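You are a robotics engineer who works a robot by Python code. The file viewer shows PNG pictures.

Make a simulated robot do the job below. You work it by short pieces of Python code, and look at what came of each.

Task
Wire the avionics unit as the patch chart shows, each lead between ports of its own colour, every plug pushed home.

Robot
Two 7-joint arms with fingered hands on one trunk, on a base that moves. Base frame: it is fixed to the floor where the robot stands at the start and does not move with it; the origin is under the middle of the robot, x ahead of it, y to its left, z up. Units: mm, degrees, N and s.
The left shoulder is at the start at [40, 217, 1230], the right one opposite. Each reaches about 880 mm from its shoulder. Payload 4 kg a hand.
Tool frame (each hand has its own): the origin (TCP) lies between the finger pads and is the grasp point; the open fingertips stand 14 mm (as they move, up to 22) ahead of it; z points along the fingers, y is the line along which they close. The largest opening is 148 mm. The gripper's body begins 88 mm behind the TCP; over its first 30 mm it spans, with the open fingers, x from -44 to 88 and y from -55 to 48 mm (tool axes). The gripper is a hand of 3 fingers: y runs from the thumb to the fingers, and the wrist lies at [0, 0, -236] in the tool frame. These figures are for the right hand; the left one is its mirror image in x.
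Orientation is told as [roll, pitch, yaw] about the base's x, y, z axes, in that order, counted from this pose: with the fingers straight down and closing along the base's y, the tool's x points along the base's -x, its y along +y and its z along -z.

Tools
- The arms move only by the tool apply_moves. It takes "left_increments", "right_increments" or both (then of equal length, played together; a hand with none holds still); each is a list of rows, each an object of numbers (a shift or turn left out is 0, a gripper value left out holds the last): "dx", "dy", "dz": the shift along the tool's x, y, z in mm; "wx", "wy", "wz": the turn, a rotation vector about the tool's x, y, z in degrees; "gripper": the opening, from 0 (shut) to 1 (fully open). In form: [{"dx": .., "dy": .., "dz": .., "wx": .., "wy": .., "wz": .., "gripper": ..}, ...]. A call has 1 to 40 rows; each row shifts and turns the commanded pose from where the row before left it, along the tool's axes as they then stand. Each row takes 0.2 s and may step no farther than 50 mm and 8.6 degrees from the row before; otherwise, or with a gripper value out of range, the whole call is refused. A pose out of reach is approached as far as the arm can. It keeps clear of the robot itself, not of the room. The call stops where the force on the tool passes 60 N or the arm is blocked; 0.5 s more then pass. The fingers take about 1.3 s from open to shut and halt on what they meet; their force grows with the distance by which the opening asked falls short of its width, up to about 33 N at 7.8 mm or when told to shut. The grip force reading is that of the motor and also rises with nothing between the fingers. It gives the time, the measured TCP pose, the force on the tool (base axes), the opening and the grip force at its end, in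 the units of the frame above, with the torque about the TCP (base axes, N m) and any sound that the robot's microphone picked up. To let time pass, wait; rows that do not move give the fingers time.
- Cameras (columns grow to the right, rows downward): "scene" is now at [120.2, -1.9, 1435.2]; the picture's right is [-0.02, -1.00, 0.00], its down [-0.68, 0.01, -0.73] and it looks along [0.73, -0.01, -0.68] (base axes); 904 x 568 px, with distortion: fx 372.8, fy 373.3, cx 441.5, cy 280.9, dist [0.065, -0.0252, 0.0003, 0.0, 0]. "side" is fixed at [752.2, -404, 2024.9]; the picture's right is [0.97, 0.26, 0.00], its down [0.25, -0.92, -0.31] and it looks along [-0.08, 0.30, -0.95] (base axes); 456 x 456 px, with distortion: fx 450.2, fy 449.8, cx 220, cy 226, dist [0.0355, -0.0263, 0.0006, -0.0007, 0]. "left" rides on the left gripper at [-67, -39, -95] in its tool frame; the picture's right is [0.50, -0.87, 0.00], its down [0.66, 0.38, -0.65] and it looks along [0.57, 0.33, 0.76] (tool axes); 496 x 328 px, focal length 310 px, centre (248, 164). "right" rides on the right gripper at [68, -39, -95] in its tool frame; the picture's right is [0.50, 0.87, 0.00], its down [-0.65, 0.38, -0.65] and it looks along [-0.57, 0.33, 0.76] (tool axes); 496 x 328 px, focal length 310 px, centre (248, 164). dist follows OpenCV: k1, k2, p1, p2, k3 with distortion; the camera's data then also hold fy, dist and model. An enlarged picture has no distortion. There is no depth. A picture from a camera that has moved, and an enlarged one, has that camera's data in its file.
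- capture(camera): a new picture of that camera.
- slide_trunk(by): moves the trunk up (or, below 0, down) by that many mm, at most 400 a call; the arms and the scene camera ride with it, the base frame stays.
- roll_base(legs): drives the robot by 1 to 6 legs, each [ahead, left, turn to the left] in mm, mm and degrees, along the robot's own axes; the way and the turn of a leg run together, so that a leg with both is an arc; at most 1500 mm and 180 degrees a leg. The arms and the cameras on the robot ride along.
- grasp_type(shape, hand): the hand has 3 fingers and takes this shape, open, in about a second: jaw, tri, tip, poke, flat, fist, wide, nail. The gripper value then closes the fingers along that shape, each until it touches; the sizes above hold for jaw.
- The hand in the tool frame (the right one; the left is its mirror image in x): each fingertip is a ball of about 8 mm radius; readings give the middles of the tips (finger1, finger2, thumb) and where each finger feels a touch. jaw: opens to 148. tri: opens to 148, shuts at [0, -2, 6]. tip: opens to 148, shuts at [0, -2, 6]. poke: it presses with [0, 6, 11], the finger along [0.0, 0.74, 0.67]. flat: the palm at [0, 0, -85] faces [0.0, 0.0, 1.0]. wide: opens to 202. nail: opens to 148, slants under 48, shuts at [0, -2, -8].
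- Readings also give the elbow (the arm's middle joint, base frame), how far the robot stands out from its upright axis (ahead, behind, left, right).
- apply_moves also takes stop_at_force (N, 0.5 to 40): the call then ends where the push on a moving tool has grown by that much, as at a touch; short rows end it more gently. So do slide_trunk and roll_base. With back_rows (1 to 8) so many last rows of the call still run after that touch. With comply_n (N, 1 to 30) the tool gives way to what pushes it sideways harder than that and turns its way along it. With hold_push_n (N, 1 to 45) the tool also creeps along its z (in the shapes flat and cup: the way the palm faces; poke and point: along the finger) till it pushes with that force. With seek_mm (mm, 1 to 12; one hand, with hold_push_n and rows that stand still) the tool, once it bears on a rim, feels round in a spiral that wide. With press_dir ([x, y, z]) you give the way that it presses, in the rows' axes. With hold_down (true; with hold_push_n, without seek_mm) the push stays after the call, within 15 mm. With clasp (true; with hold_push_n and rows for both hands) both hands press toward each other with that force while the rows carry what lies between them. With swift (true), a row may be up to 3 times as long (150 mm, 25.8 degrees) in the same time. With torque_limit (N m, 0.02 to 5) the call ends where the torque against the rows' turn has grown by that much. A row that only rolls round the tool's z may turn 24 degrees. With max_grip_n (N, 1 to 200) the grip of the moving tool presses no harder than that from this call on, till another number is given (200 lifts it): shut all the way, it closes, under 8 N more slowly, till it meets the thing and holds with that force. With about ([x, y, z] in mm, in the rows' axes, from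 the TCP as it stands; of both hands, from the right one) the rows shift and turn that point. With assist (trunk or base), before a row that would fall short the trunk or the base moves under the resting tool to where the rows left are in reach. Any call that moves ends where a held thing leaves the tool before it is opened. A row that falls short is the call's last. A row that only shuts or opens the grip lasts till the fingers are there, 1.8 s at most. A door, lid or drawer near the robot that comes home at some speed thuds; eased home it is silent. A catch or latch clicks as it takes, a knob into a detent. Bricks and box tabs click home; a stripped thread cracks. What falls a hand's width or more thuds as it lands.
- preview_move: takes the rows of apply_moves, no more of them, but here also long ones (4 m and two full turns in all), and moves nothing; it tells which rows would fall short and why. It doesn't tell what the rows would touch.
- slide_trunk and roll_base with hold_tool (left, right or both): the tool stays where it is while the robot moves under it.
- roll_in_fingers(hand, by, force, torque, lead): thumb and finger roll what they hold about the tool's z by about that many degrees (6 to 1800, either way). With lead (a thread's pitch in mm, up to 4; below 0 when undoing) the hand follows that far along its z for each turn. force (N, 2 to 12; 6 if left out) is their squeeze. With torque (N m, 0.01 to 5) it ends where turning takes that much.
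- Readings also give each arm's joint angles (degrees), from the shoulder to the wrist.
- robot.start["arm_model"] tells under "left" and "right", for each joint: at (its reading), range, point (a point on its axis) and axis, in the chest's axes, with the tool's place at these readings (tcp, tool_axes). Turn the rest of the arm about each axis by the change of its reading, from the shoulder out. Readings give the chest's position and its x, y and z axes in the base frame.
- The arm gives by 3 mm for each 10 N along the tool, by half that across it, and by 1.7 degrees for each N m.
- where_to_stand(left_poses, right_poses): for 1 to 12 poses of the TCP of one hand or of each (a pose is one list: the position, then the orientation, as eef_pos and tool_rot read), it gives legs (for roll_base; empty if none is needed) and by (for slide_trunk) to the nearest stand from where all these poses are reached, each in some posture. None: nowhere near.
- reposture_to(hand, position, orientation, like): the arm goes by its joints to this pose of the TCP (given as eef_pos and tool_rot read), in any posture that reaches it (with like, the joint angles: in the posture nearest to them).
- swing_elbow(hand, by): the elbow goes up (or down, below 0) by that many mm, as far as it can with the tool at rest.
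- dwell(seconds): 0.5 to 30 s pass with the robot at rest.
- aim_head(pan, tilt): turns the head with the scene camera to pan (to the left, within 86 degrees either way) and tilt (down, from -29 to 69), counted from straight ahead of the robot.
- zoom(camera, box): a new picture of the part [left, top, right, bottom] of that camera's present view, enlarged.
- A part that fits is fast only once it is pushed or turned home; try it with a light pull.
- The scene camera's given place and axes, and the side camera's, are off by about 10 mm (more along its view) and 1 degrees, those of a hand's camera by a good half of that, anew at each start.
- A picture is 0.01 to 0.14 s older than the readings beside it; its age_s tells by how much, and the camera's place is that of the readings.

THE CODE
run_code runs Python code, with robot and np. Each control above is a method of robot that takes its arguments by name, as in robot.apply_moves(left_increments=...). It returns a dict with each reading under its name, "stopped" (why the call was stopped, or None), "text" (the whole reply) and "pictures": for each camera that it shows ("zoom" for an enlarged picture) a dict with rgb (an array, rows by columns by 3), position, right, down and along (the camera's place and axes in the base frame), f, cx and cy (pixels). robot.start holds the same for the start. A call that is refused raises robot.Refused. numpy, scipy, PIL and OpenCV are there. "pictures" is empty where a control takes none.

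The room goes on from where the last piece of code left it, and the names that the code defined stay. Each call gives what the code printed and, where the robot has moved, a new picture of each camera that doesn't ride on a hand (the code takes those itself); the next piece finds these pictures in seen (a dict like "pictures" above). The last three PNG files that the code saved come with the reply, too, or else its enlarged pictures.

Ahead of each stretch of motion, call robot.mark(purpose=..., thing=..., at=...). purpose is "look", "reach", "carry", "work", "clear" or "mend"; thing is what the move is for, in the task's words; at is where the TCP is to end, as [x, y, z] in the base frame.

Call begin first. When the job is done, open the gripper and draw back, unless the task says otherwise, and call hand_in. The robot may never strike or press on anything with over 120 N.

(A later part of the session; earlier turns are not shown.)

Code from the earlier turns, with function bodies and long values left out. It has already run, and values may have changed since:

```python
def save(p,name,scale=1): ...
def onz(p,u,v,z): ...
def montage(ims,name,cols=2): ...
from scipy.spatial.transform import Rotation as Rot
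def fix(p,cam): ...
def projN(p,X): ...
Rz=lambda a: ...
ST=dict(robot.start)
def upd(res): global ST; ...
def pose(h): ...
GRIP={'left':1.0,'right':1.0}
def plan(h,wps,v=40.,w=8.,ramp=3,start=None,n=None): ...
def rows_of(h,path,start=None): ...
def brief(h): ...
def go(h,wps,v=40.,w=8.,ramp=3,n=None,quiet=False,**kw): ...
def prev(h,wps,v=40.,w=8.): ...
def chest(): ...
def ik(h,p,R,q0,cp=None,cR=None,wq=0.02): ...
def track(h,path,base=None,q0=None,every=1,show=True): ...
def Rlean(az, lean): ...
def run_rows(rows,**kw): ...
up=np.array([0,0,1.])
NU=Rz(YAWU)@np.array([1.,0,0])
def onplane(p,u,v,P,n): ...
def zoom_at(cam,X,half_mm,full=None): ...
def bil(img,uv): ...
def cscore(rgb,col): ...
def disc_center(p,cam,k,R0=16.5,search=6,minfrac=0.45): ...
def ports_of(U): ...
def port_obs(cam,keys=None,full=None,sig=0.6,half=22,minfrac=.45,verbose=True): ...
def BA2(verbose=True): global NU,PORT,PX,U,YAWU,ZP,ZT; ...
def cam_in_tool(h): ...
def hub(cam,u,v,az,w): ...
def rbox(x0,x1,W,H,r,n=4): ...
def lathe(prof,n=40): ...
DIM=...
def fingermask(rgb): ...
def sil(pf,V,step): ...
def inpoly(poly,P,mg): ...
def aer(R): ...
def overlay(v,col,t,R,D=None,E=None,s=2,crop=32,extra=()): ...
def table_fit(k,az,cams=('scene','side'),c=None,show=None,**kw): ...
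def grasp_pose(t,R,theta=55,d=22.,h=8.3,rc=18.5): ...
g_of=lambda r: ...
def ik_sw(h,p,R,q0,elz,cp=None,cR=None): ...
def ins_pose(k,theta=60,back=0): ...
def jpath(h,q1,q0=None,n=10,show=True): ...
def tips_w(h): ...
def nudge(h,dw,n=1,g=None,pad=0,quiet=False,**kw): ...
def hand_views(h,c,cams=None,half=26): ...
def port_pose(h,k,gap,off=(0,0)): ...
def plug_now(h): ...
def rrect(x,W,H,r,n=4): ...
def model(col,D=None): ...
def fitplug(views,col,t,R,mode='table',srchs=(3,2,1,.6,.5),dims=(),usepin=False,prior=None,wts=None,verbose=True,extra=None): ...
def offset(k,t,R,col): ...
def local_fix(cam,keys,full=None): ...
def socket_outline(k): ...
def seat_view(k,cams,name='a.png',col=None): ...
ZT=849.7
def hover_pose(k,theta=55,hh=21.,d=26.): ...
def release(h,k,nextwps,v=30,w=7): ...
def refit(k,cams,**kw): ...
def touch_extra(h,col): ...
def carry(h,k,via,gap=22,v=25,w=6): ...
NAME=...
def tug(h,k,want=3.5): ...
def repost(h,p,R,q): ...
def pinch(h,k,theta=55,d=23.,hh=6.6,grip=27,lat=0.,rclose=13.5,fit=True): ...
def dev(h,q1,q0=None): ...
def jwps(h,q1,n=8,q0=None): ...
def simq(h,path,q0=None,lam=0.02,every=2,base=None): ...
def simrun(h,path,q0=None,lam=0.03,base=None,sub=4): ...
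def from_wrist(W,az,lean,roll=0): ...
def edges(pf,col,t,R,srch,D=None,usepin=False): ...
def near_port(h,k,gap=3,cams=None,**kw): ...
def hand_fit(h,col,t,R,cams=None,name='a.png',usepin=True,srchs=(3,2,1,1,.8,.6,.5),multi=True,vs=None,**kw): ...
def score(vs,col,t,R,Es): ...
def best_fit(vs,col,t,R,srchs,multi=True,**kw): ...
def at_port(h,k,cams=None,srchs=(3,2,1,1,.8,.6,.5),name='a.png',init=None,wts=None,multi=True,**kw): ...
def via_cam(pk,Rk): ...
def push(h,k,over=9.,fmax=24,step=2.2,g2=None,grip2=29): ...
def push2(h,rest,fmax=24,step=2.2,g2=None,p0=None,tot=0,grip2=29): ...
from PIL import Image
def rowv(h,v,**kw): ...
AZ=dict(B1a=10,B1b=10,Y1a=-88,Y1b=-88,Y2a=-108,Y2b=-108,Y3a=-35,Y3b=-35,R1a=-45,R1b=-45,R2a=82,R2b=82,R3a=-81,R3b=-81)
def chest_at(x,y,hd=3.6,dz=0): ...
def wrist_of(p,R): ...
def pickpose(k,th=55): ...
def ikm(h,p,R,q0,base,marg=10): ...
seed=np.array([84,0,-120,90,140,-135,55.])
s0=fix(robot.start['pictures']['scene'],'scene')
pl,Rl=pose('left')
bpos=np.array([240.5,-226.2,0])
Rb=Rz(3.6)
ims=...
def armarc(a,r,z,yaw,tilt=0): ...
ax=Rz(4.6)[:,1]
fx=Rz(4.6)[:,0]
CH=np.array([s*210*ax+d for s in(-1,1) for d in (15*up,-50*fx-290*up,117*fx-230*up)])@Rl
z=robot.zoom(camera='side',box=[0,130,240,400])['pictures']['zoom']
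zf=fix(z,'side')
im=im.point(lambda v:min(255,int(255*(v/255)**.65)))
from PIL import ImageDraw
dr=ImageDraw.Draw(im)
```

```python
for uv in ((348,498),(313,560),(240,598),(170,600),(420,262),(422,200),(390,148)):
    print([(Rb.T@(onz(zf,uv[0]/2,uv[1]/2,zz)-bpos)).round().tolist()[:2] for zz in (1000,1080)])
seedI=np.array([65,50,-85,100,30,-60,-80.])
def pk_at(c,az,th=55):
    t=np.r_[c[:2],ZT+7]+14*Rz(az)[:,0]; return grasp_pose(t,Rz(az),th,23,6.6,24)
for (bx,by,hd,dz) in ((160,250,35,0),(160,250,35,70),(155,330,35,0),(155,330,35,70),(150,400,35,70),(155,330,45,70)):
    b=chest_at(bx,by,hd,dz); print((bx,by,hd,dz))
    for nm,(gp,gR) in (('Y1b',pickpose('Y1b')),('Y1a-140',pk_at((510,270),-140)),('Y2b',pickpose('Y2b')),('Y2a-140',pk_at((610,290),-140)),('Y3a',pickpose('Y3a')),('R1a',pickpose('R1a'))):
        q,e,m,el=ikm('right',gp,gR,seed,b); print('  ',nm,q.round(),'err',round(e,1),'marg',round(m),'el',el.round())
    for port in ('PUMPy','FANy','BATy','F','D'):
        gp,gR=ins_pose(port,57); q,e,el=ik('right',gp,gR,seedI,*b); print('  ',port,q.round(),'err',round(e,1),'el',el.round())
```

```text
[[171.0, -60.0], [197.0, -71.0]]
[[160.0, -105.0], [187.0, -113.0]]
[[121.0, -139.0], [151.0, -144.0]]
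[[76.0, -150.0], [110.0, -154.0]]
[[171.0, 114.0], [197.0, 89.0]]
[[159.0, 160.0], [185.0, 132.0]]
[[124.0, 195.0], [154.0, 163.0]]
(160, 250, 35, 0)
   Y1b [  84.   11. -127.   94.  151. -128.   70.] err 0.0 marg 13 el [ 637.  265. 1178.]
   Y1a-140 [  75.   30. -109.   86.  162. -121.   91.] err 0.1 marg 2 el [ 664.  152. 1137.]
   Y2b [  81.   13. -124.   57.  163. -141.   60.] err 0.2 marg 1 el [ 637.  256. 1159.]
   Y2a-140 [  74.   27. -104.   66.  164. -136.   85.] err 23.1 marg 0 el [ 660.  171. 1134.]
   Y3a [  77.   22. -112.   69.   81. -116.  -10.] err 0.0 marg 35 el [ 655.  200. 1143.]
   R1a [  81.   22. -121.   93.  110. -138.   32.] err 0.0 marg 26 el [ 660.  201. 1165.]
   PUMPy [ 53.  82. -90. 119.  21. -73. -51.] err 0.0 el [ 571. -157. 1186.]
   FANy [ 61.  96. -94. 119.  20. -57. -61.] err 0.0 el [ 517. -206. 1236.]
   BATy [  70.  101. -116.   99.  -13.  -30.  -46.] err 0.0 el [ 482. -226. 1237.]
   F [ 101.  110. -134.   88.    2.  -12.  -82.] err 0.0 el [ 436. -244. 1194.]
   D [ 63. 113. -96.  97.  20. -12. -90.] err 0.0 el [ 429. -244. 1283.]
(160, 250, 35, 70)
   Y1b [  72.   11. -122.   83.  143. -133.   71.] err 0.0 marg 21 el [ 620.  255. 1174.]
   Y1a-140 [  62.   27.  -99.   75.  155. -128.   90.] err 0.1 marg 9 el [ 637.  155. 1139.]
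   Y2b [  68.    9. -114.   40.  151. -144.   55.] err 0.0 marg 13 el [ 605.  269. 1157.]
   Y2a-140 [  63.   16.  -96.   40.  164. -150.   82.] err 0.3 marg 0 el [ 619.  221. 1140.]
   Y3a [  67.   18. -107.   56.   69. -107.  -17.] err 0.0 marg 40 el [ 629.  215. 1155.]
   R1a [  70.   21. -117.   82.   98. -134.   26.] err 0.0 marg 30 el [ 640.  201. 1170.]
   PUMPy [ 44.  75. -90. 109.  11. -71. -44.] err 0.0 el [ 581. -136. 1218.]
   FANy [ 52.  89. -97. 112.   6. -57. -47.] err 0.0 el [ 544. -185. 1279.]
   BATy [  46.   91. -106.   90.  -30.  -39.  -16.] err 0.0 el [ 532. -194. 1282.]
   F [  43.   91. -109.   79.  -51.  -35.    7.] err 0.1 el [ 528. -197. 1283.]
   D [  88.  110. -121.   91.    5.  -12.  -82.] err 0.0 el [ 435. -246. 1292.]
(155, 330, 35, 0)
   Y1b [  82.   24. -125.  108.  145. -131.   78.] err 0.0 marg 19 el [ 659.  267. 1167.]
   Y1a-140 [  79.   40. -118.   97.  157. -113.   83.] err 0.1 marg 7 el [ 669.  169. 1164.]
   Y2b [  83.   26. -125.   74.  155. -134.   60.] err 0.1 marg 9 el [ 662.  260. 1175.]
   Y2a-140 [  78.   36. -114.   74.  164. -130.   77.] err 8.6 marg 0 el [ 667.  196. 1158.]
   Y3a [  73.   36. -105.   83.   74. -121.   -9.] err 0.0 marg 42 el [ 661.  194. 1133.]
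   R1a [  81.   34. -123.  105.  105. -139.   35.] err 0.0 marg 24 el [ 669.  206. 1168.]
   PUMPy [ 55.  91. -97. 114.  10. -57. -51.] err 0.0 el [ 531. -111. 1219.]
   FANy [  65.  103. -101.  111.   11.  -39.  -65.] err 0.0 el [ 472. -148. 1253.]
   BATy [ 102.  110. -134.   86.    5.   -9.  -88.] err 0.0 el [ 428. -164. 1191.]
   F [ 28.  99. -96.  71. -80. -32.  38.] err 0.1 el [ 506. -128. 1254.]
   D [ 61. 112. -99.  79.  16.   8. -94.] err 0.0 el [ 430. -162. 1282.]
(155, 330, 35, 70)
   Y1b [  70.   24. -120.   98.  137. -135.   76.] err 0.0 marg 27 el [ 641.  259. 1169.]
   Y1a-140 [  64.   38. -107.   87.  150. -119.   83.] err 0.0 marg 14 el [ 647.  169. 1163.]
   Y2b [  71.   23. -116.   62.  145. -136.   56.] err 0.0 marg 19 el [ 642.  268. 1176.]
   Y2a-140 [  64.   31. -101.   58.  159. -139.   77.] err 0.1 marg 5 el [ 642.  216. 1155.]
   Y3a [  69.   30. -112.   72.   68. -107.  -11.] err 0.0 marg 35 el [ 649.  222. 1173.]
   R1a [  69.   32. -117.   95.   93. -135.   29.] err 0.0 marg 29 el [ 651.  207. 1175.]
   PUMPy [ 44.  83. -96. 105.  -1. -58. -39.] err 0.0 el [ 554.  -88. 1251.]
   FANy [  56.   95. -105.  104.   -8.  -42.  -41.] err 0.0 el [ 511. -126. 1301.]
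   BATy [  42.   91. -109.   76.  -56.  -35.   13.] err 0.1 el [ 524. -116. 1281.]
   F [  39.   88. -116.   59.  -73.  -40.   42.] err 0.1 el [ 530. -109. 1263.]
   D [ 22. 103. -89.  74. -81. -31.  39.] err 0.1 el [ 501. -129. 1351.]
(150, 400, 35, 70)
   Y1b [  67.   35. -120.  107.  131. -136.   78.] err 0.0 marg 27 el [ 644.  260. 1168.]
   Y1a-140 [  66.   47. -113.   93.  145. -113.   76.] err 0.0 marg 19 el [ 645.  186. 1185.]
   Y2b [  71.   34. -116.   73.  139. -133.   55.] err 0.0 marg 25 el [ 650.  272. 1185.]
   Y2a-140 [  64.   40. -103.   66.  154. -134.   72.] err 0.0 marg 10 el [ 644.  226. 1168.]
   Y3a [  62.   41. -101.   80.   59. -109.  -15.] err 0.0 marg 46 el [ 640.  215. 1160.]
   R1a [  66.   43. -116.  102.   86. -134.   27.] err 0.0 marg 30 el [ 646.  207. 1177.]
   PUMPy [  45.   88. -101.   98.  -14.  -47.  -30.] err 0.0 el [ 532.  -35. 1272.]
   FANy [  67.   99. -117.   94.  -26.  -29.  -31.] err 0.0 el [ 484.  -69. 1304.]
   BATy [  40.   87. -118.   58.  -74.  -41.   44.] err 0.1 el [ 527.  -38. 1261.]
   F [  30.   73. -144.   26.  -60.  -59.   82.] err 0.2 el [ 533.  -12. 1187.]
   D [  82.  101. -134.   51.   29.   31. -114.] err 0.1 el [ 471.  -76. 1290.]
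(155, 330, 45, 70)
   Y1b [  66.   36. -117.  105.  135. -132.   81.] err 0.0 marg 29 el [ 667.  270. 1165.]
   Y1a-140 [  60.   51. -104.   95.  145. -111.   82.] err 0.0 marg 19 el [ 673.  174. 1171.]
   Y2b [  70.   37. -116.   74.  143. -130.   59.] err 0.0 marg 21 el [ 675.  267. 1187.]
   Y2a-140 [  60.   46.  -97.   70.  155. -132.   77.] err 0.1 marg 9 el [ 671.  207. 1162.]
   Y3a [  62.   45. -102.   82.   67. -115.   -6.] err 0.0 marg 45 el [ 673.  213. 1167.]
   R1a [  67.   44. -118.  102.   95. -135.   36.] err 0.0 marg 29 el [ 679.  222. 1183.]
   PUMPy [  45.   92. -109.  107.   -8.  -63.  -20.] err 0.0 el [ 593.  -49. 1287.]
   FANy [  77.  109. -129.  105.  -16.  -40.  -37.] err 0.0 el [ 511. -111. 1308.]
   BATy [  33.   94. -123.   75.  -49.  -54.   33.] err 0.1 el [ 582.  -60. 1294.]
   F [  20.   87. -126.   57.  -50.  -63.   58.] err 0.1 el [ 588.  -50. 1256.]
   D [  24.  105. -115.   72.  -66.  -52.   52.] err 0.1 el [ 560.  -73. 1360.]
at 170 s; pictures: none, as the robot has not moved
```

```python
def armarc2(a,r,z,yaw,lean):
    P=bpos+Rb@np.array([40+r*np.cos(np.radians(a)),217+r*np.sin(np.radians(a)),z])
    return (P,Rz(yaw)@Rot.from_rotvec(-np.radians(lean)*ax).as_matrix()@Rl,None)
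def clear_of(path):
    out=[]
    for p,R,g in path:
        C=p+CH@R.T; pts=[]
        for i in range(6):
            for j in range(i+1,6): pts.append(C[i]+np.linspace(0,1,12)[:,None]*(C[j]-C[i]))
        pts=np.vstack(pts); e=497-0.058*(pts[:,1]-672)
        dsh=np.hypot(np.maximum(0,e-pts[:,0]),np.maximum(0,672-pts[:,1])).min()
        ov=(pts[:,0]>438+0.061*(617-pts[:,1])-25)&(pts[:,1]<650)
        out.append((dsh,(pts[ov,2].min()-ZT) if ov.any() else 999))
    return np.array(out)
for dz,ln,r1 in ((95,12,430),(95,20,430),(95,20,400),(60,20,400)):
    wl=[armarc2(50,r1+15,1195,14,ln*.8),armarc2(72,r1+10,1185,38,ln),armarc2(100,r1+50,1150,62,ln*.7)]
    st=(pl+[0,0,dz],Rl); path=plan('left',wl,v=30,w=5,start=st); b=chest_at(240.4,-226.2,3.6,dz)
    Q,E,El=simrun('left',path,base=b); cl=clear_of(path); print(dz,ln,r1,len(path),E.max().round(1),cl.min(0).round())
    q=np.array(ST['left_joint angles'],float)
    for i in range(len(path)):
        q,e,m,el=ikm('left',path[i][0],path[i][1],q,b)
        if i%3==0 or i==len(path)-1: print(Q[i].round(),E[i].round(),'|',q.round(),round(e,1),round(m),path[i][0].round(),cl[i].round())
```

```text
95 12 430 21 2.4 [25. 27.]
[ 128.   61. -118.   77. -127.  143.  -41.] 0.0 | [ 130.   61. -122.   77. -124.  140.  -39.] 0.0 24 [ 644.  294. 1260.] [158. 120.]
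[ 129.   76. -115.   92. -131.  138.  -29.] 0.0 | [ 131.   76. -118.   92. -130.  137.  -28.] 0.0 27 [ 590.  322. 1218.] [116.  75.]
[ 135.   93. -113.  102. -147.  149.  -33.] 0.0 | [  38.   97.  -25.  102. -127.  129.  -19.] 0.0 35 [ 514.  359. 1193.] [61. 49.]
[ 119.  105.  -91.  105. -164.  164.  -43.] 2.0 | [  63.  110.  -56.  105. -119.  118.  -11.] 0.0 37 [ 433.  399. 1189.] [50. 45.]
[ 109.  116.  -80.  105. -164.  162.  -42.] 1.0 | [  86.  119.  -71.  105. -132.  131.  -18.] 0.0 28 [ 348.  426. 1182.] [122.  38.]
[ 105.  126.  -77.  101. -164.  160.  -44.] 0.0 | [  91.  128.  -75.  101. -136.  134.  -23.] 0.0 19 [ 262.  446. 1170.] [165.  27.]
[ 103.  134.  -76.   95. -164.  157.  -48.] 0.0 | [  92.  136.  -78.   95. -139.  134.  -30.] 0.0 11 [ 177.  458. 1155.] [183.  89.]
[ 102.  136.  -76.   93. -164.  156.  -49.] 0.0 | [  92.  138.  -79.   93. -140.  134.  -31.] 0.0 9 [ 154.  459. 1150.] [188. 999.]
95 20 430 21 0.3 [11. 26.]
[ 128.   61. -118.   78. -127.  143.  -40.] 0.0 | [ 130.   61. -122.   78. -124.  140.  -39.] 0.0 24 [ 644.  294. 1260.] [158. 120.]
[ 128.   79. -112.   96. -131.  135.  -26.] 0.0 | [ 131.   79. -116.   96. -130.  134.  -25.] 0.0 30 [ 590.  322. 1218.] [114.  74.]
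[ 132.   97. -107.  108. -146.  143.  -27.] 0.0 | [  49.  102.  -38.  108. -120.  115.  -10.] 0.0 36 [ 514.  359. 1193.] [52. 51.]
[ 123.  109.  -92.  111. -160.  154.  -34.] 0.0 | [  79.  112.  -65.  111. -124.  117.   -8.] 0.0 33 [ 433.  399. 1189.] [27. 47.]
[ 115.  120.  -81.  111. -164.  157.  -37.] 0.0 | [  94.  122.  -74.  111. -134.  127.  -14.] 0.0 25 [ 348.  426. 1182.] [95. 43.]
[ 110.  130.  -76.  107. -164.  156.  -40.] 0.0 | [  97.  132.  -75.  107. -139.  131.  -20.] 0.0 15 [ 262.  446. 1170.] [139.  31.]
[ 107.  137.  -75.  100. -164.  153.  -44.] 0.0 | [  96.  139.  -77.  100. -141.  132.  -27.] 0.0 8 [ 177.  458. 1155.] [161.  87.]
[ 106.  139.  -75.   98. -164.  153.  -46.] 0.0 | [  96.  141.  -77.   98. -142.  132.  -29.] 0.0 6 [ 154.  459. 1150.] [168. 999.]
95 20 400 21 0.0 [39. 26.]
[ 128.   61. -118.   78. -127.  143.  -40.] 0.0 | [ 130.   61. -122.   78. -124.  140.  -38.] 0.0 24 [ 643.  292. 1261.] [160. 120.]
[ 129.   79. -111.   99. -131.  137.  -24.] 0.0 | [ 132.   79. -116.   99. -129.  135.  -23.] 0.0 29 [ 585.  305. 1222.] [133.  77.]
[ 132.   97. -107.  114. -144.  144.  -23.] 0.0 | [  53.  101.  -40.  114. -120.  118.   -7.] 0.0 30 [ 507.  329. 1194.] [86. 52.]
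[ 122.  110.  -91.  118. -158.  156.  -31.] 0.0 | [  81.  113.  -66.  118. -124.  119.   -5.] 0.0 26 [ 429.  366. 1189.] [39. 47.]
[ 115.  121.  -80.  118. -162.  159.  -33.] 0.0 | [  96.  124.  -74.  118. -135.  130.  -11.] 0.0 23 [ 348.  396. 1183.] [116.  44.]
[ 110.  132.  -76.  115. -163.  157.  -37.] 0.0 | [  98.  134.  -75.  115. -139.  134.  -17.] 0.0 13 [ 265.  416. 1171.] [163.  32.]
[ 107.  140.  -75.  108. -163.  155.  -41.] 0.0 | [  98.  141.  -76.  108. -142.  135.  -24.] 0.0 6 [ 183.  428. 1155.] [186.  78.]
[ 106.  141.  -75.  105. -163.  155.  -42.] 0.0 | [  98.  143.  -77.  105. -143.  135.  -26.] 0.0 4 [ 161.  430. 1150.] [190. 105.]
60 20 400 20 13.4 [36. 27.]
[ 128.   62. -118.   78. -128.  143.  -40.] 0.0 | [ 131.   61. -122.   78. -124.  140.  -38.] 0.0 24 [ 642.  292. 1227.] [159.  87.]
[ 134.   80. -113.  100. -134.  142.  -27.] 0.0 | [ 139.   80. -119.  100. -131.  139.  -25.] 0.0 25 [ 573.  309. 1207.] [126.  62.]
[ 136.   97. -102.  113. -160.  164.  -39.] 6.0 | [  55.  104.  -36.  113. -121.  124.  -10.] 0.0 31 [ 490.  336. 1193.] [74. 50.]
[ 112.  110.  -76.  116. -161.  164.  -37.] 2.0 | [  83.  114.  -60.  116. -129.  130.  -11.] 0.0 28 [ 410.  375. 1188.] [62. 47.]
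[ 107.  122.  -70.  115. -162.  164.  -38.] 0.0 | [  91.  125.  -66.  115. -135.  135.  -15.] 0.0 22 [ 325.  402. 1180.] [132.  41.]
[ 104.  133.  -69.  111. -163.  162.  -41.] 0.0 | [  94.  135.  -69.  111. -139.  138.  -22.] 0.0 12 [ 239.  421. 1166.] [172.  27.]
[ 101.  139.  -69.  105. -163.  160.  -45.] 0.0 | [  93.  142.  -71.  105. -142.  140.  -28.] 0.0 5 [ 168.  430. 1151.] [189.  99.]
[ 101.  140.  -69.  104. -163.  159.  -45.] 0.0 | [  93.  142.  -71.  104. -142.  140.  -29.] 0.0 5 [ 161.  430. 1150.] [190. 105.]
at 170 s; pictures: none, as the robot has not moved
```

```python
seedP=np.array([70,10,-105,70,80,-120,0.])
for (by,hd,dz) in ((230,15,0),(230,15,-60),(260,12,-40),(300,8,0),(380,10,80),(380,15,60)):
    bx=240-0.061*(by+226)-hd*0.9+3; b=chest_at(bx,by,hd,dz); print((round(bx),by,hd,dz))
    for nm,(gp,gR),sd in (('Y1b',pickpose('Y1b'),seed),('Y2b',pickpose('Y2b'),seed),('Y2a-125',pk_at((605,292),-125),seed),('Y3a',pickpose('Y3a'),seedP),('Y3b+10',pk_at((885,352),10),seedP),('Y3b',pickpose('Y3b'),seedP),('R1a',pickpose('R1a'),seedP)):
        q,e,m,el=ikm('right',gp,gR,sd,b); print('  ',nm,q.round(),'err',round(e,1),'marg',round(m))
    for port in ('PUMPy','FANy','BATy','F','E'):
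        gp,gR=ins_pose(port,57); q,e,el=ik('right',gp,gR,seedI,*b); print('  ',port,q.round(),'err',round(e,1),'el',el.round())
```

```text
(202, 230, 15, 0)
   Y1b [  81.  -15. -126.   77.  157. -139.   69.] err 0.1 marg 7
   Y2b [  70.  -23. -119.   17.  164. -164.   57.] err 7.7 marg 0
   Y2a-125 [  74.   -9. -110.   48.  164. -148.   79.] err 30.6 marg 0
   Y3a [  65.   -8.  -90.   45.   56. -115.  -31.] err 0.0 marg 15
   Y3b+10 [  74.   13. -109.   80.   39.  -78.  -54.] err 0.0 marg 36
   Y3b [ 67. -23. -90.  12.  45. -88. -50.] err 14.2 marg 0
   R1a [  77.   -5. -118.   76.  107. -140.   22.] err 0.0 marg 18
   PUMPy [ 57.  55. -84. 115.  28. -82. -66.] err 0.0 el [ 558. -187. 1109.]
   FANy [ 63.  69. -85. 118.  32. -70. -74.] err 0.0 el [ 519. -245. 1163.]
   BATy [ 56.  79. -88. 103.  13. -39. -77.] err 0.0 el [ 465. -284. 1180.]
   F [ 55.  83. -87.  95.   8. -24. -79.] err 0.0 el [ 448. -294. 1191.]
   E [ 63.  87. -88.  99.  26. -27. -96.] err 0.0 el [ 433. -303. 1211.]
(202, 230, 15, -60)
   Y1b [  93.  -16. -127.   84.  163. -134.   65.] err 0.1 marg 1
   Y2b [  87.  -11. -123.   54.  164. -144.   60.] err 33.4 marg 0
   Y2a-125 [  85.   -3. -114.   66.  164. -136.   77.] err 51.0 marg 0
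   Y3a [  71.   -4.  -90.   56.   68. -127.  -25.] err 0.0 marg 19
   Y3b+10 [  80.   16. -107.   87.   46.  -83.  -55.] err 0.0 marg 39
   Y3b [ 73. -23. -90.  15.  53. -97. -50.] err 1.5 marg 0
   R1a [  87.   -4. -120.   84.  117. -140.   25.] err 0.0 marg 19
   PUMPy [ 64.  57. -84. 120.  38. -87. -68.] err 0.0 el [ 564. -195. 1081.]
   FANy [ 70.  71. -83. 122.  43. -75. -79.] err 0.0 el [ 517. -252. 1128.]
   BATy [ 64.  83. -87. 109.  28. -42. -89.] err 0.0 el [ 451. -294. 1143.]
   F [  64.   87.  -88.  100.   30.  -28. -100.] err 0.0 el [ 430. -304. 1154.]
   E [  67.   90.  -83.  103.   47.  -33. -114.] err 0.0 el [ 417. -309. 1166.]
(203, 260, 12, -40)
   Y1b [  89.  -15. -127.   87.  159. -134.   67.] err 0.1 marg 5
   Y2b [  84.  -13. -124.   51.  164. -146.   59.] err 20.9 marg 0
   Y2a-125 [  83.   -5. -116.   64.  164. -137.   75.] err 40.0 marg 0
   Y3a [  69.   -4.  -90.   57.   63. -124.  -27.] err 0.0 marg 19
   Y3b+10 [  78.   16. -108.   87.   42.  -79.  -57.] err 0.0 marg 39
   Y3b [ 70. -19. -90.  23.  51. -99. -47.] err 0.3 marg 4
   R1a [  85.   -3. -120.   85.  113. -139.   24.] err 0.0 marg 20
   PUMPy [ 63.  57. -85. 117.  34. -80. -71.] err 0.0 el [ 540. -183. 1094.]
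   FANy [ 69.  70. -84. 118.  39. -67. -82.] err 0.0 el [ 495. -235. 1141.]
   BATy [ 63.  80. -88. 102.  25. -35. -92.] err 0.0 el [ 440. -269. 1153.]
   F [  65.   83.  -91.   93.   29.  -21. -104.] err 0.0 el [ 425. -276. 1163.]
   E [  69.   86.  -87.   96.   49.  -27. -121.] err 0.0 el [ 411. -282. 1176.]
(204, 300, 8, 0)
   Y1b [  82.  -12. -126.   87.  152. -138.   70.] err 0.1 marg 11
   Y2b [  77.  -17. -127.   40.  163. -151.   55.] err 0.3 marg 1
   Y2a-125 [  78.   -8. -118.   55.  164. -143.   72.] err 20.9 marg 0
   Y3a [  64.   -4.  -90.   56.   54. -117.  -32.] err 0.0 marg 19
   Y3b+10 [  75.   15. -110.   84.   35.  -73.  -58.] err 0.0 marg 37
   Y3b [ 66. -20. -90.  22.  44. -93. -49.] err 0.3 marg 3
   R1a [  78.   -2. -119.   85.  103. -139.   21.] err 0.0 marg 21
   PUMPy [ 59.  56. -86. 110.  25. -68. -75.] err 0.0 el [ 509. -160. 1119.]
   FANy [ 66.  68. -86. 111.  31. -56. -86.] err 0.0 el [ 469. -206. 1167.]
   BATy [ 61.  74. -90.  91.  18. -24. -93.] err 0.0 el [ 431. -229. 1172.]
   F [  67.   76.  -98.   80.   19.   -9. -100.] err 0.0 el [ 427. -232. 1183.]
   E [  80.   79. -106.   85.   46.  -14. -123.] err 0.1 el [ 416. -240. 1209.]
(197, 380, 10, 80)
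   Y1b [  69.    2. -125.   91.  136. -140.   72.] err 0.0 marg 22
   Y2b [  68.   -3. -120.   47.  141. -141.   49.] err 0.0 marg 20
   Y2a-125 [  68.    0. -117.   50.  153. -142.   65.] err 0.1 marg 11
   Y3a [  57.    7.  -90.   59.   43. -106.  -34.] err 0.0 marg 30
   Y3b+10 [  67.   25. -112.   80.   19.  -61.  -55.] err 0.0 marg 35
   Y3b [ 59.  -5. -90.  35.  38. -90. -44.] err 0.0 marg 18
   R1a [  66.   12. -116.   86.   83. -134.   16.] err 0.0 marg 30
   PUMPy [ 49.  62. -86.  97.   6. -47. -71.] err 0.0 el [ 476.  -98. 1184.]
   FANy [ 54.  72. -86.  96.  10. -34. -80.] err 0.0 el [ 446. -134. 1231.]
   BATy [  35.   69.  -66.   66.    7.   -1. -102.] err 0.0 el [ 429. -130. 1193.]
   F [  46.   67.  -83.   46.   12.   19. -110.] err 0.0 el [ 454. -118. 1197.]
   E [  57.   73.  -92.   57.    9.   13. -101.] err 0.0 el [ 441. -139. 1239.]
(193, 380, 15, 60)
   Y1b [  72.    8. -125.   97.  139. -139.   75.] err 0.0 marg 22
   Y2b [  73.    5. -121.   58.  145. -139.   54.] err 0.0 marg 19
   Y2a-125 [  72.    8. -118.   61.  155. -138.   67.] err 0.1 marg 9
   Y3a [  64.   15. -101.   68.   57. -111.  -23.] err 0.0 marg 38
   Y3b+10 [  69.   32. -112.   87.   21.  -66.  -53.] err 0.0 marg 35
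   Y3b [  61.    5.  -90.   50.   46. -102.  -37.] err 0.0 marg 28
   R1a [  71.   17. -119.   93.   90. -136.   23.] err 0.0 marg 28
   PUMPy [ 49.  69. -86. 102.   6. -49. -67.] err 0.0 el [ 487. -102. 1191.]
   FANy [ 54.  80. -87. 100.   9. -34. -75.] err 0.0 el [ 453. -136. 1239.]
   BATy [ 19.  75. -49.  71.   5.  -2. -98.] err 0.0 el [ 428. -136. 1192.]
   F [  38.   75.  -76.   53.   20.   17. -114.] err 0.0 el [ 453. -127. 1201.]
   E [  50.   81.  -87.   62.   15.   13. -105.] err 0.0 el [ 441. -142. 1241.]
at 170 s; pictures: none, as the robot has not moved
```

```python
def release(h,k,nextwps,v=30,w=7,**kw):
    p,R=pose(h); end=nextwps[-1][0] if nextwps else p-22*NU+6*up
    robot.mark(purpose='clear',thing='plug in '+NAME.get(k,k),at=np.round(end).tolist())
    d=R.T@(-3.5*NU)
    rows=[dict(dx=0.,gripper=g_of(19)),dict(dx=d[0],dy=d[1],dz=d[2],gripper=g_of(21))]
    GRIP[h]=g_of(21); st=(p-3.5*NU,R)
    path=plan(h,[(p-22*NU+6*up,R,g_of(24))]+nextwps,v=v,w=w,start=st)
    res=run_rows({h:rows+rows_of(h,path,st)},**kw); brief(h); return res
h='right'; p,R=pose(h)
release(h,'CAMb',[(p-85*NU+25*up,Rlean(-5,52),None)])
ims=seat_view('CAMb',('right','side'))
robot.mark(purpose='carry',thing='patch chart, out of the way to the left',at=(pose('left')[0]+95*up).round().tolist())
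res=upd(robot.slide_trunk(by=92)); print(ST['chest position'],ST['trunk travel left (down, up)']); brief('left'); brief('right')
```

```text
right t 172.8 pos [ 790.3 -333.   935. ] rpy [-52.5  -0.1  85.1] F [0.2 0.4 0.4] M [-0.02  0.04 -0.02] open 31.4 gf 0.1
   q [  65.   34.  -91.  124.   52. -119.  -44.] elbow [ 594. -596. 1096.] tips [[20.4, 12.2, 6.3], [-19.7, 11.8, 5.5], [0.4, -24.1, 6.5]] {}
[244.1, -221.0, 1321.9] [-495.0, 11.0]
left t 174.7 pos [ 648.7  289.8 1260.7] rpy [11.9  0.  94.7] F [-0.7  0.3 -2.5] M [ 0.03  0.01 -0.02] open 3.5 gf 27.8
   q [ 129.   60. -119.   76. -127.  144.  -42.] elbow [ 418.  309. 1440.] tips [[-5.6, 4.1, 4.4], [4.5, 3.7, 5.0], [-0.1, -8.0, 4.5]] {'left_touch': [None, None, [0.0, -3.8, 4.9]]}
right t 174.7 pos [ 790.8 -333.  1025.3] rpy [-52.3   0.1  85. ] F [-1.2  0.7  0.2] M [ 0.    0.01 -0.01] open 30.8 gf 0.0
   q [  65.   34.  -91.  124.   53. -119.  -44.] elbow [ 592. -600. 1188.] tips [[20.4, 12.2, 6.3], [-19.7, 11.8, 5.5], [0.4, -24.1, 6.5]] {}
at 175 s; pictures: scene, side, a.png
```

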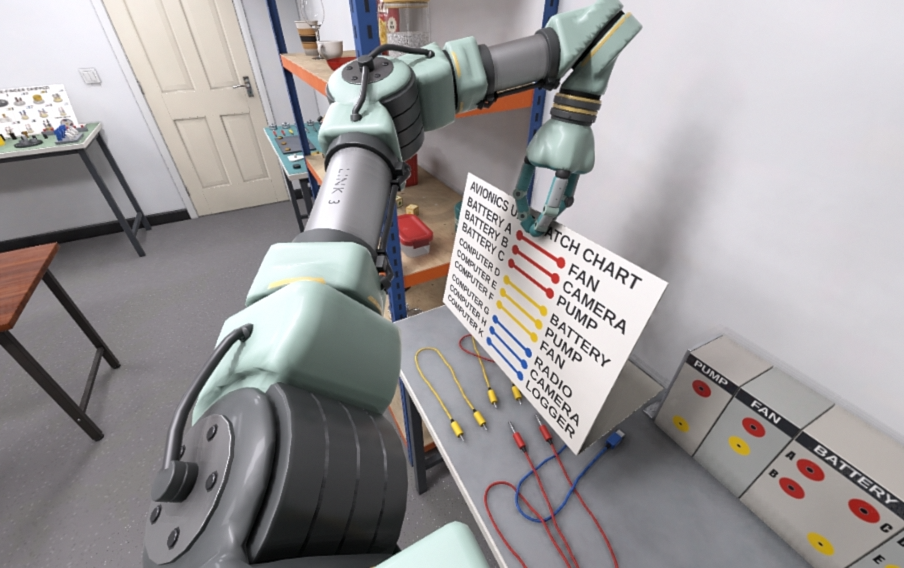

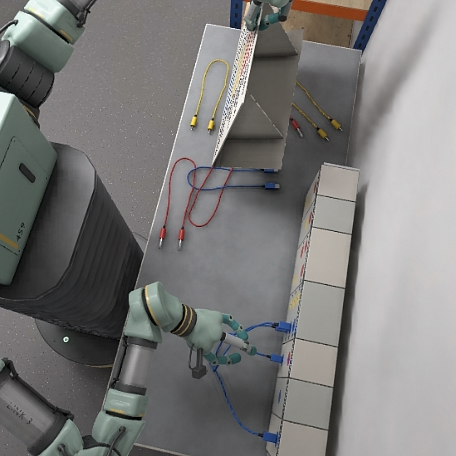

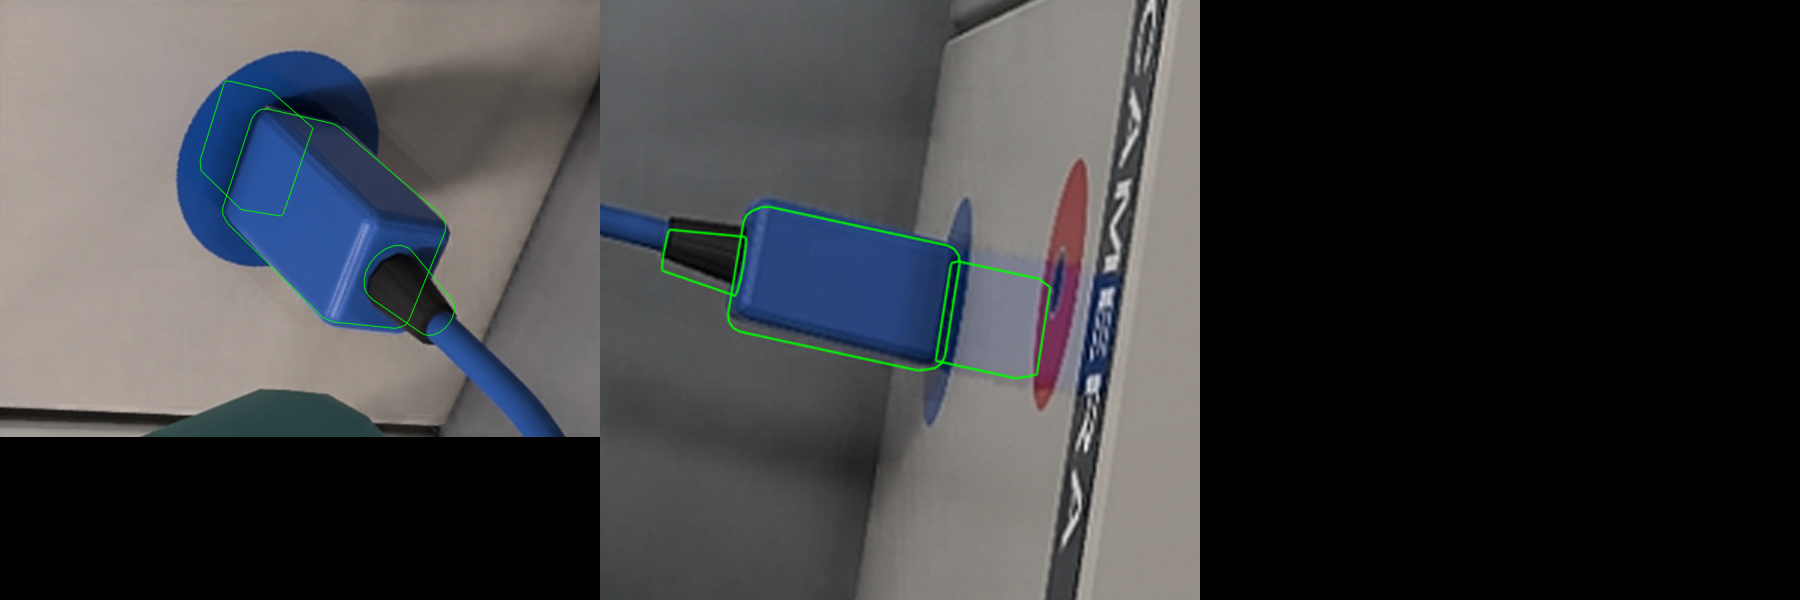

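```python
pl,Rl2=pose('left')
for ln,yw,r1 in ((14,0,430),(14,25,430),(18,0,440)):
    wl=[armarc2(50,r1+15,1200,yw*.25,ln*.8),armarc2(72,r1+15,1188,yw*.6,ln),armarc2(95,r1+70,1150,yw,ln*.8)]
    path=plan('left',wl,v=28,w=5,ramp=4); Q,E,El=simrun('left',path); cl=clear_of(path)
    print(ln,yw,len(path),E.max().round(1),cl.min(0).round(),Q[-1].round(),path[-1][0].round())
    print(robot.preview_move(left_increments=rows_of('left',path))['text'])
SL=(195,390,12.)
def to_now(p,R,S):
    b=ST['robot x, y, heading']; Rr=Rz(b[2]-S[2]); return np.array([b[0],b[1],0])+Rr@(p-np.array([S[0],S[1],0])),Rr@R
gp,gR=pickpose('Y2b'); hp,hR=to_now(gp+[5,15,85],Rlean(-108,50),SL); print(hp)
p,R=pose('right')
wr=[((p+hp)/2+[0,-15,10],Rlean(-60,45),None),(hp,hR,None)]
path=plan('right',wr); Q,E,El=simrun('right',path); print(Q[-1].round(),E.max()); prev('right',wr)
```

```text
14 0 23 1.2 [13. 48.] [ 103.  130.  -76.   90. -161.  150. -104.] [ 192.  487. 1150.]
every row is in reach
left fingertips at the last pose, as now bent (base frame): [[186.0, 492.0, 1148.0], [187.0, 483.0, 1147.0], [199.0, 488.0, 1147.0]]
14 25 23 2.0 [10. 41.] [ 104.  130.  -76.   90. -164.  153.  -81.] [ 192.  487. 1150.]
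every row is in reach
left fingertips at the last pose, as now bent (base frame): [[185.0, 490.0, 1148.0], [190.0, 482.0, 1147.0], [198.0, 492.0, 1147.0]]
18 0 23 0.0 [ 2. 49.] [ 104.  130.  -76.   87. -160.  148. -105.] [ 191.  497. 1150.]
every row is in reach
left fingertips at the last pose, as now bent (base frame): [[185.0, 502.0, 1148.0], [186.0, 492.0, 1147.0], [198.0, 498.0, 1147.0]]
[ 687.932 -375.951  954.571]
[  81.    6. -119.   68.  149. -140.   58.] 8.701149702832962e-06
17 rows: every row is in reach
right fingertips at the last pose, as now bent (base frame): [[671.0, -364.0, 943.0], [708.0, -383.0, 943.0], [679.0, -394.0, 971.0]]
at 175 s; pictures: scene, side
```

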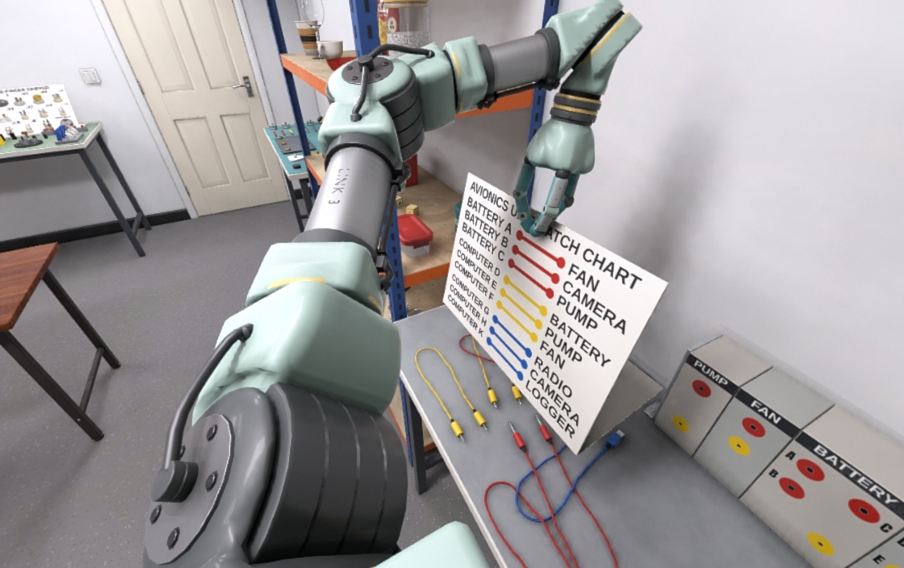

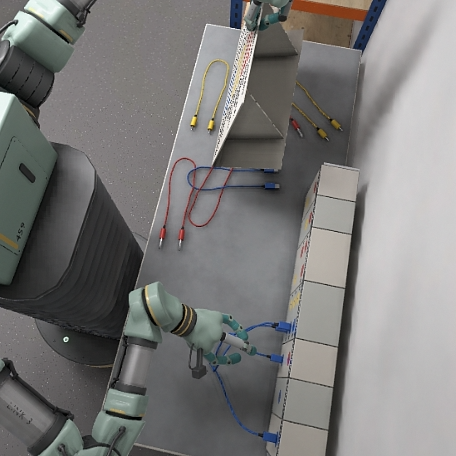

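```python
def Lw(P,yaw,lean): return (np.array(P,float),Rz(yaw)@Rot.from_rotvec(-np.radians(lean)*ax).as_matrix()@Rl,None)
for ln,yw,dy in ((16,10,0),(20,10,0),(20,10,15),(20,30,10)):
    wl=[Lw((530,312+dy,1198),0,ln*.8),Lw((410,345+dy,1188),yw*.3,ln),Lw((290,400+dy,1178),yw*.7,ln),Lw((195,470,1150),yw,ln*.8)]
    path=plan('left',wl,v=28,w=5,ramp=4); Q,E,El=simrun('left',path); cl=clear_of(path)
    print(ln,yw,len(path),E.max().round(1),cl.min(0).round(),Q[-1].round(),path[-1][0].round())
    print(robot.preview_move(left_increments=rows_of('left',path))['text'])
```

```text
16 10 23 0.0 [65. 45.] [ 103.  133.  -76.   95. -156.  148.  -88.] [ 195.  470. 1150.]
every row is in reach
left fingertips at the last pose, as now bent (base frame): [[189.0, 474.0, 1148.0], [191.0, 464.0, 1147.0], [201.0, 472.0, 1147.0]]
20 10 23 0.0 [57. 46.] [ 103.  134.  -76.   96. -152.  143.  -86.] [ 195.  470. 1150.]
every row is in reach
left fingertips at the last pose, as now bent (base frame): [[189.0, 474.0, 1148.0], [192.0, 464.0, 1147.0], [202.0, 472.0, 1147.0]]
20 10 22 0.0 [45. 46.] [ 104.  134.  -76.   96. -154.  145.  -87.] [ 195.  470. 1150.]
every row is in reach
left fingertips at the last pose, as now bent (base frame): [[189.0, 474.0, 1148.0], [192.0, 465.0, 1147.0], [202.0, 472.0, 1148.0]]
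20 30 22 0.0 [46. 42.] [ 106.  134.  -76.   97. -159.  149.  -70.] [ 195.  470. 1150.]
every row is in reach
left fingertips at the last pose, as now bent (base frame): [[188.0, 473.0, 1148.0], [194.0, 464.0, 1147.0], [201.0, 475.0, 1148.0]]
at 175 s; pictures: scene, side
```

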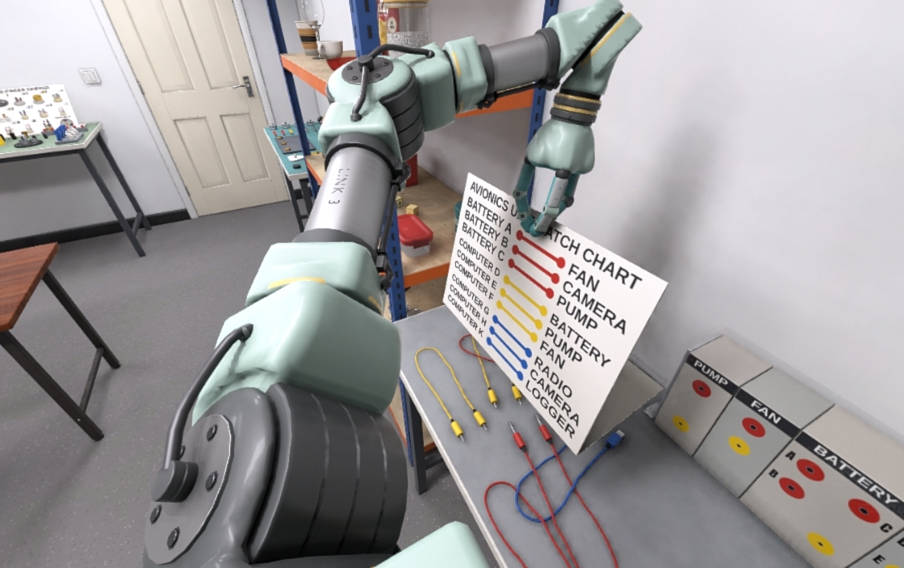

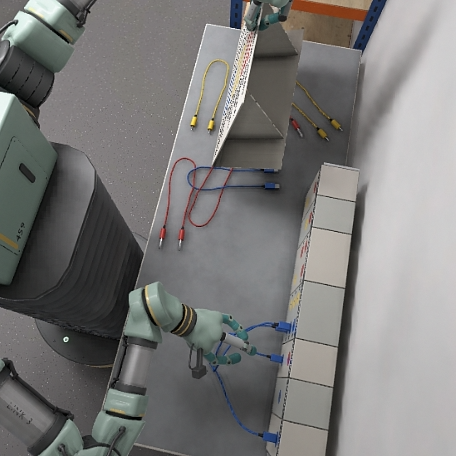

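```python
ln,yw=17,10
wl=[Lw((530,312,1198),0,ln*.8),Lw((410,345,1188),yw*.3,ln),Lw((290,400,1178),yw*.7,ln),Lw((195,470,1150),yw,ln*.8)]
LEFT_BACK=[pose('left')]+wl
pathL=plan('left',wl,v=26,w=5,ramp=5); pathR=plan('right',wr,n=len(pathL))
robot.mark(purpose='carry',thing='patch chart, out of the way to the left',at=[195,470,1150])
res=run_rows({'left':rows_of('left',pathL),'right':rows_of('right',pathR)}); brief('left'); brief('right')
save(robot.capture(camera='left')['pictures']['left'],'a.png',2)
```

```text
left t 180.2 pos [ 193.8  470.7 1152. ] rpy [ -1.9  -0.2 104.6] F [ 0.   0.9 -2.3] M [-0.04  0.01  0.03] open 3.5 gf 28.1
   q [  89.  136.  -78.   96. -131.  124.  -72.] elbow [   9.  254. 1328.] tips [[-4.9, 4.1, 6.0], [4.5, 3.7, 5.0], [-0.1, -8.0, 4.5]] {'left_touch': [None, None, [-0.4, -3.5, 4.8]]}
right t 180.2 pos [ 687.8 -376.3  956. ] rpy [-50.1   0.3 -26.1] F [-0.1 -0.4 -0.2] M [-0.01  0.06  0.01] open 30.9 gf 0.1
   q [  84.    4. -126.   69.  149. -131.   51.] elbow [ 656. -419. 1271.] tips [[20.4, 12.2, 6.3], [-19.7, 11.8, 5.5], [0.4, -24.1, 6.5]] {}
at 180 s; pictures: scene, side, a.png
```

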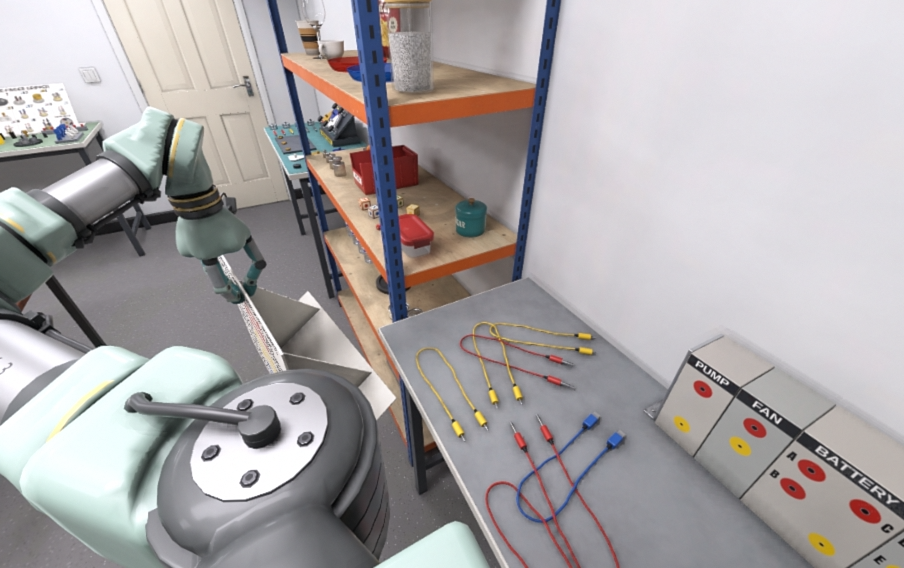

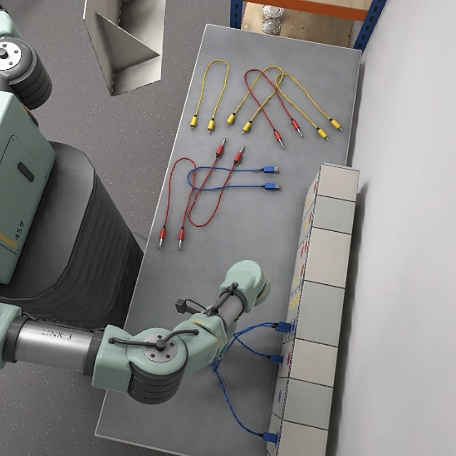

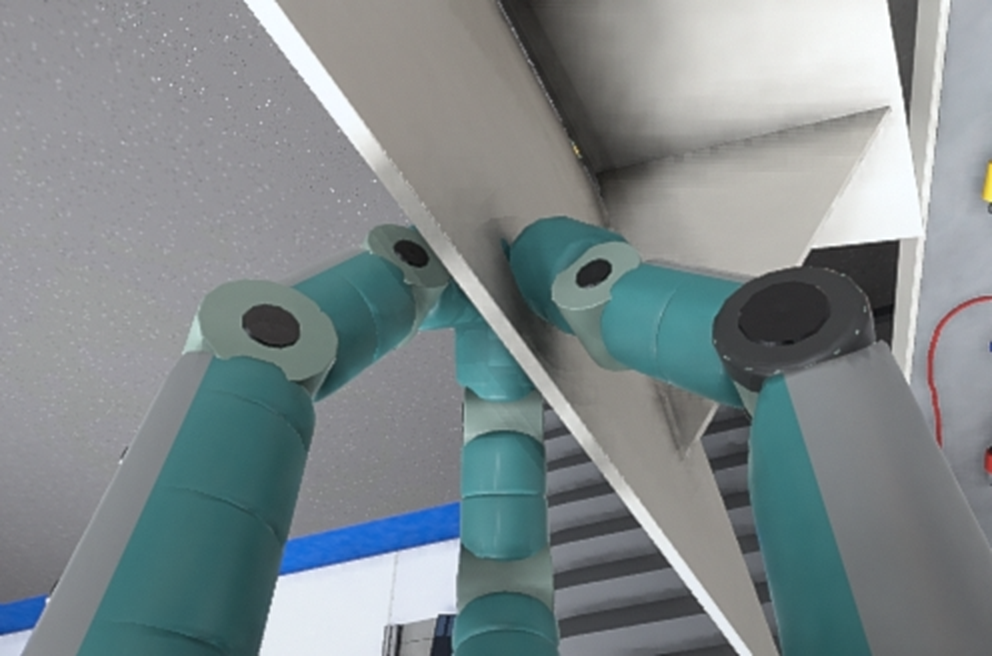

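```python
LEFT1=robot.capture(camera='left')['pictures']['left']
ims=[]
for k in ('Y2b','Y2a','Y3a','Y3b'):
    r=table_fit(k,AZ[k],cams=('scene','side'),srchs=(6,4,3,2,1,.6,.5),usepin=True); ims+=r[:1]
for k in ('R1a','R1b','R2a','R2b'):
    r=table_fit(k,AZ[k],cams=('scene','side'),srchs=(6,4,3,2,1,1,.6,.5),dims=('L','W','PL','PW'),usepin=True); ims+=r
montage([np.array(Image.fromarray(np.asarray(i).astype(np.uint8)).resize((400,400))) for i in ims],'a.png',4)
```

```text
fit t [649.02 269.85 858.24] az/el/roll [-105.49   -0.     -0.  ] n [(130, 18, 18), (93, 25, 11)] rms 0.26 sd [0.13 0.04 0.14 0.01 0.01 0.2 ] {}
fit t [596.98 282.29 858.05] az/el/roll [-103.59    0.      0.  ] n [(130, 24, 16), (93, 26, 8)] rms 0.25 sd [0.13 0.04 0.15 0.01 0.01 0.19] {}
fit t [880.39 314.33 857.81] az/el/roll [-39.06   0.    -0.  ] n [(130, 39, 29), (96, 22, 21)] rms 0.33 sd [0.08 0.15 0.18 0.01 0.01 0.26] {}
fit t [912.44 355.88 857.65] az/el/roll [-34.98   0.    -0.  ] n [(125, 43, 27), (96, 31, 21)] rms 0.27 sd [0.08 0.15 0.18 0.01 0.01 0.26] {}
fit t [754.78 269.78 858.07] az/el/roll [-51.17  -0.     0.  ] n [(125, 120, 34), (89, 59, 18)] rms 0.2 sd [0.15 0.11 0.14 0.01 0.01 0.13] {'L': 28.09, 'W': 13.6, 'PL': 29.57, 'PW': 5.92}
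fit t [797.3  319.08 857.98] az/el/roll [-49.09  -0.     0.  ] n [(116, 112, 25), (89, 61, 18)] rms 0.18 sd [0.17 0.11 0.14 0.01 0.01 0.14] {'L': 28.19, 'W': 13.57, 'PL': 29.47, 'PW': 6.17}
fit t [598.76 203.56 858.42] az/el/roll [83.93 -0.    0.  ] n [(163, 99, 49), (98, 68, 23)] rms 0.26 sd [0.1  0.05 0.13 0.01 0.01 0.12] {'L': 28.38, 'W': 13.59, 'PL': 28.72, 'PW': 5.87}
fit t [654.97 196.52 858.09] az/el/roll [80.99 -0.    0.  ] n [(162, 79, 48), (94, 71, 23)] rms 0.18 sd [0.1  0.05 0.12 0.01 0.01 0.11] {'L': 28.51, 'W': 13.6, 'PL': 28.74, 'PW': 6.47}
at 180 s; pictures: a.png
```

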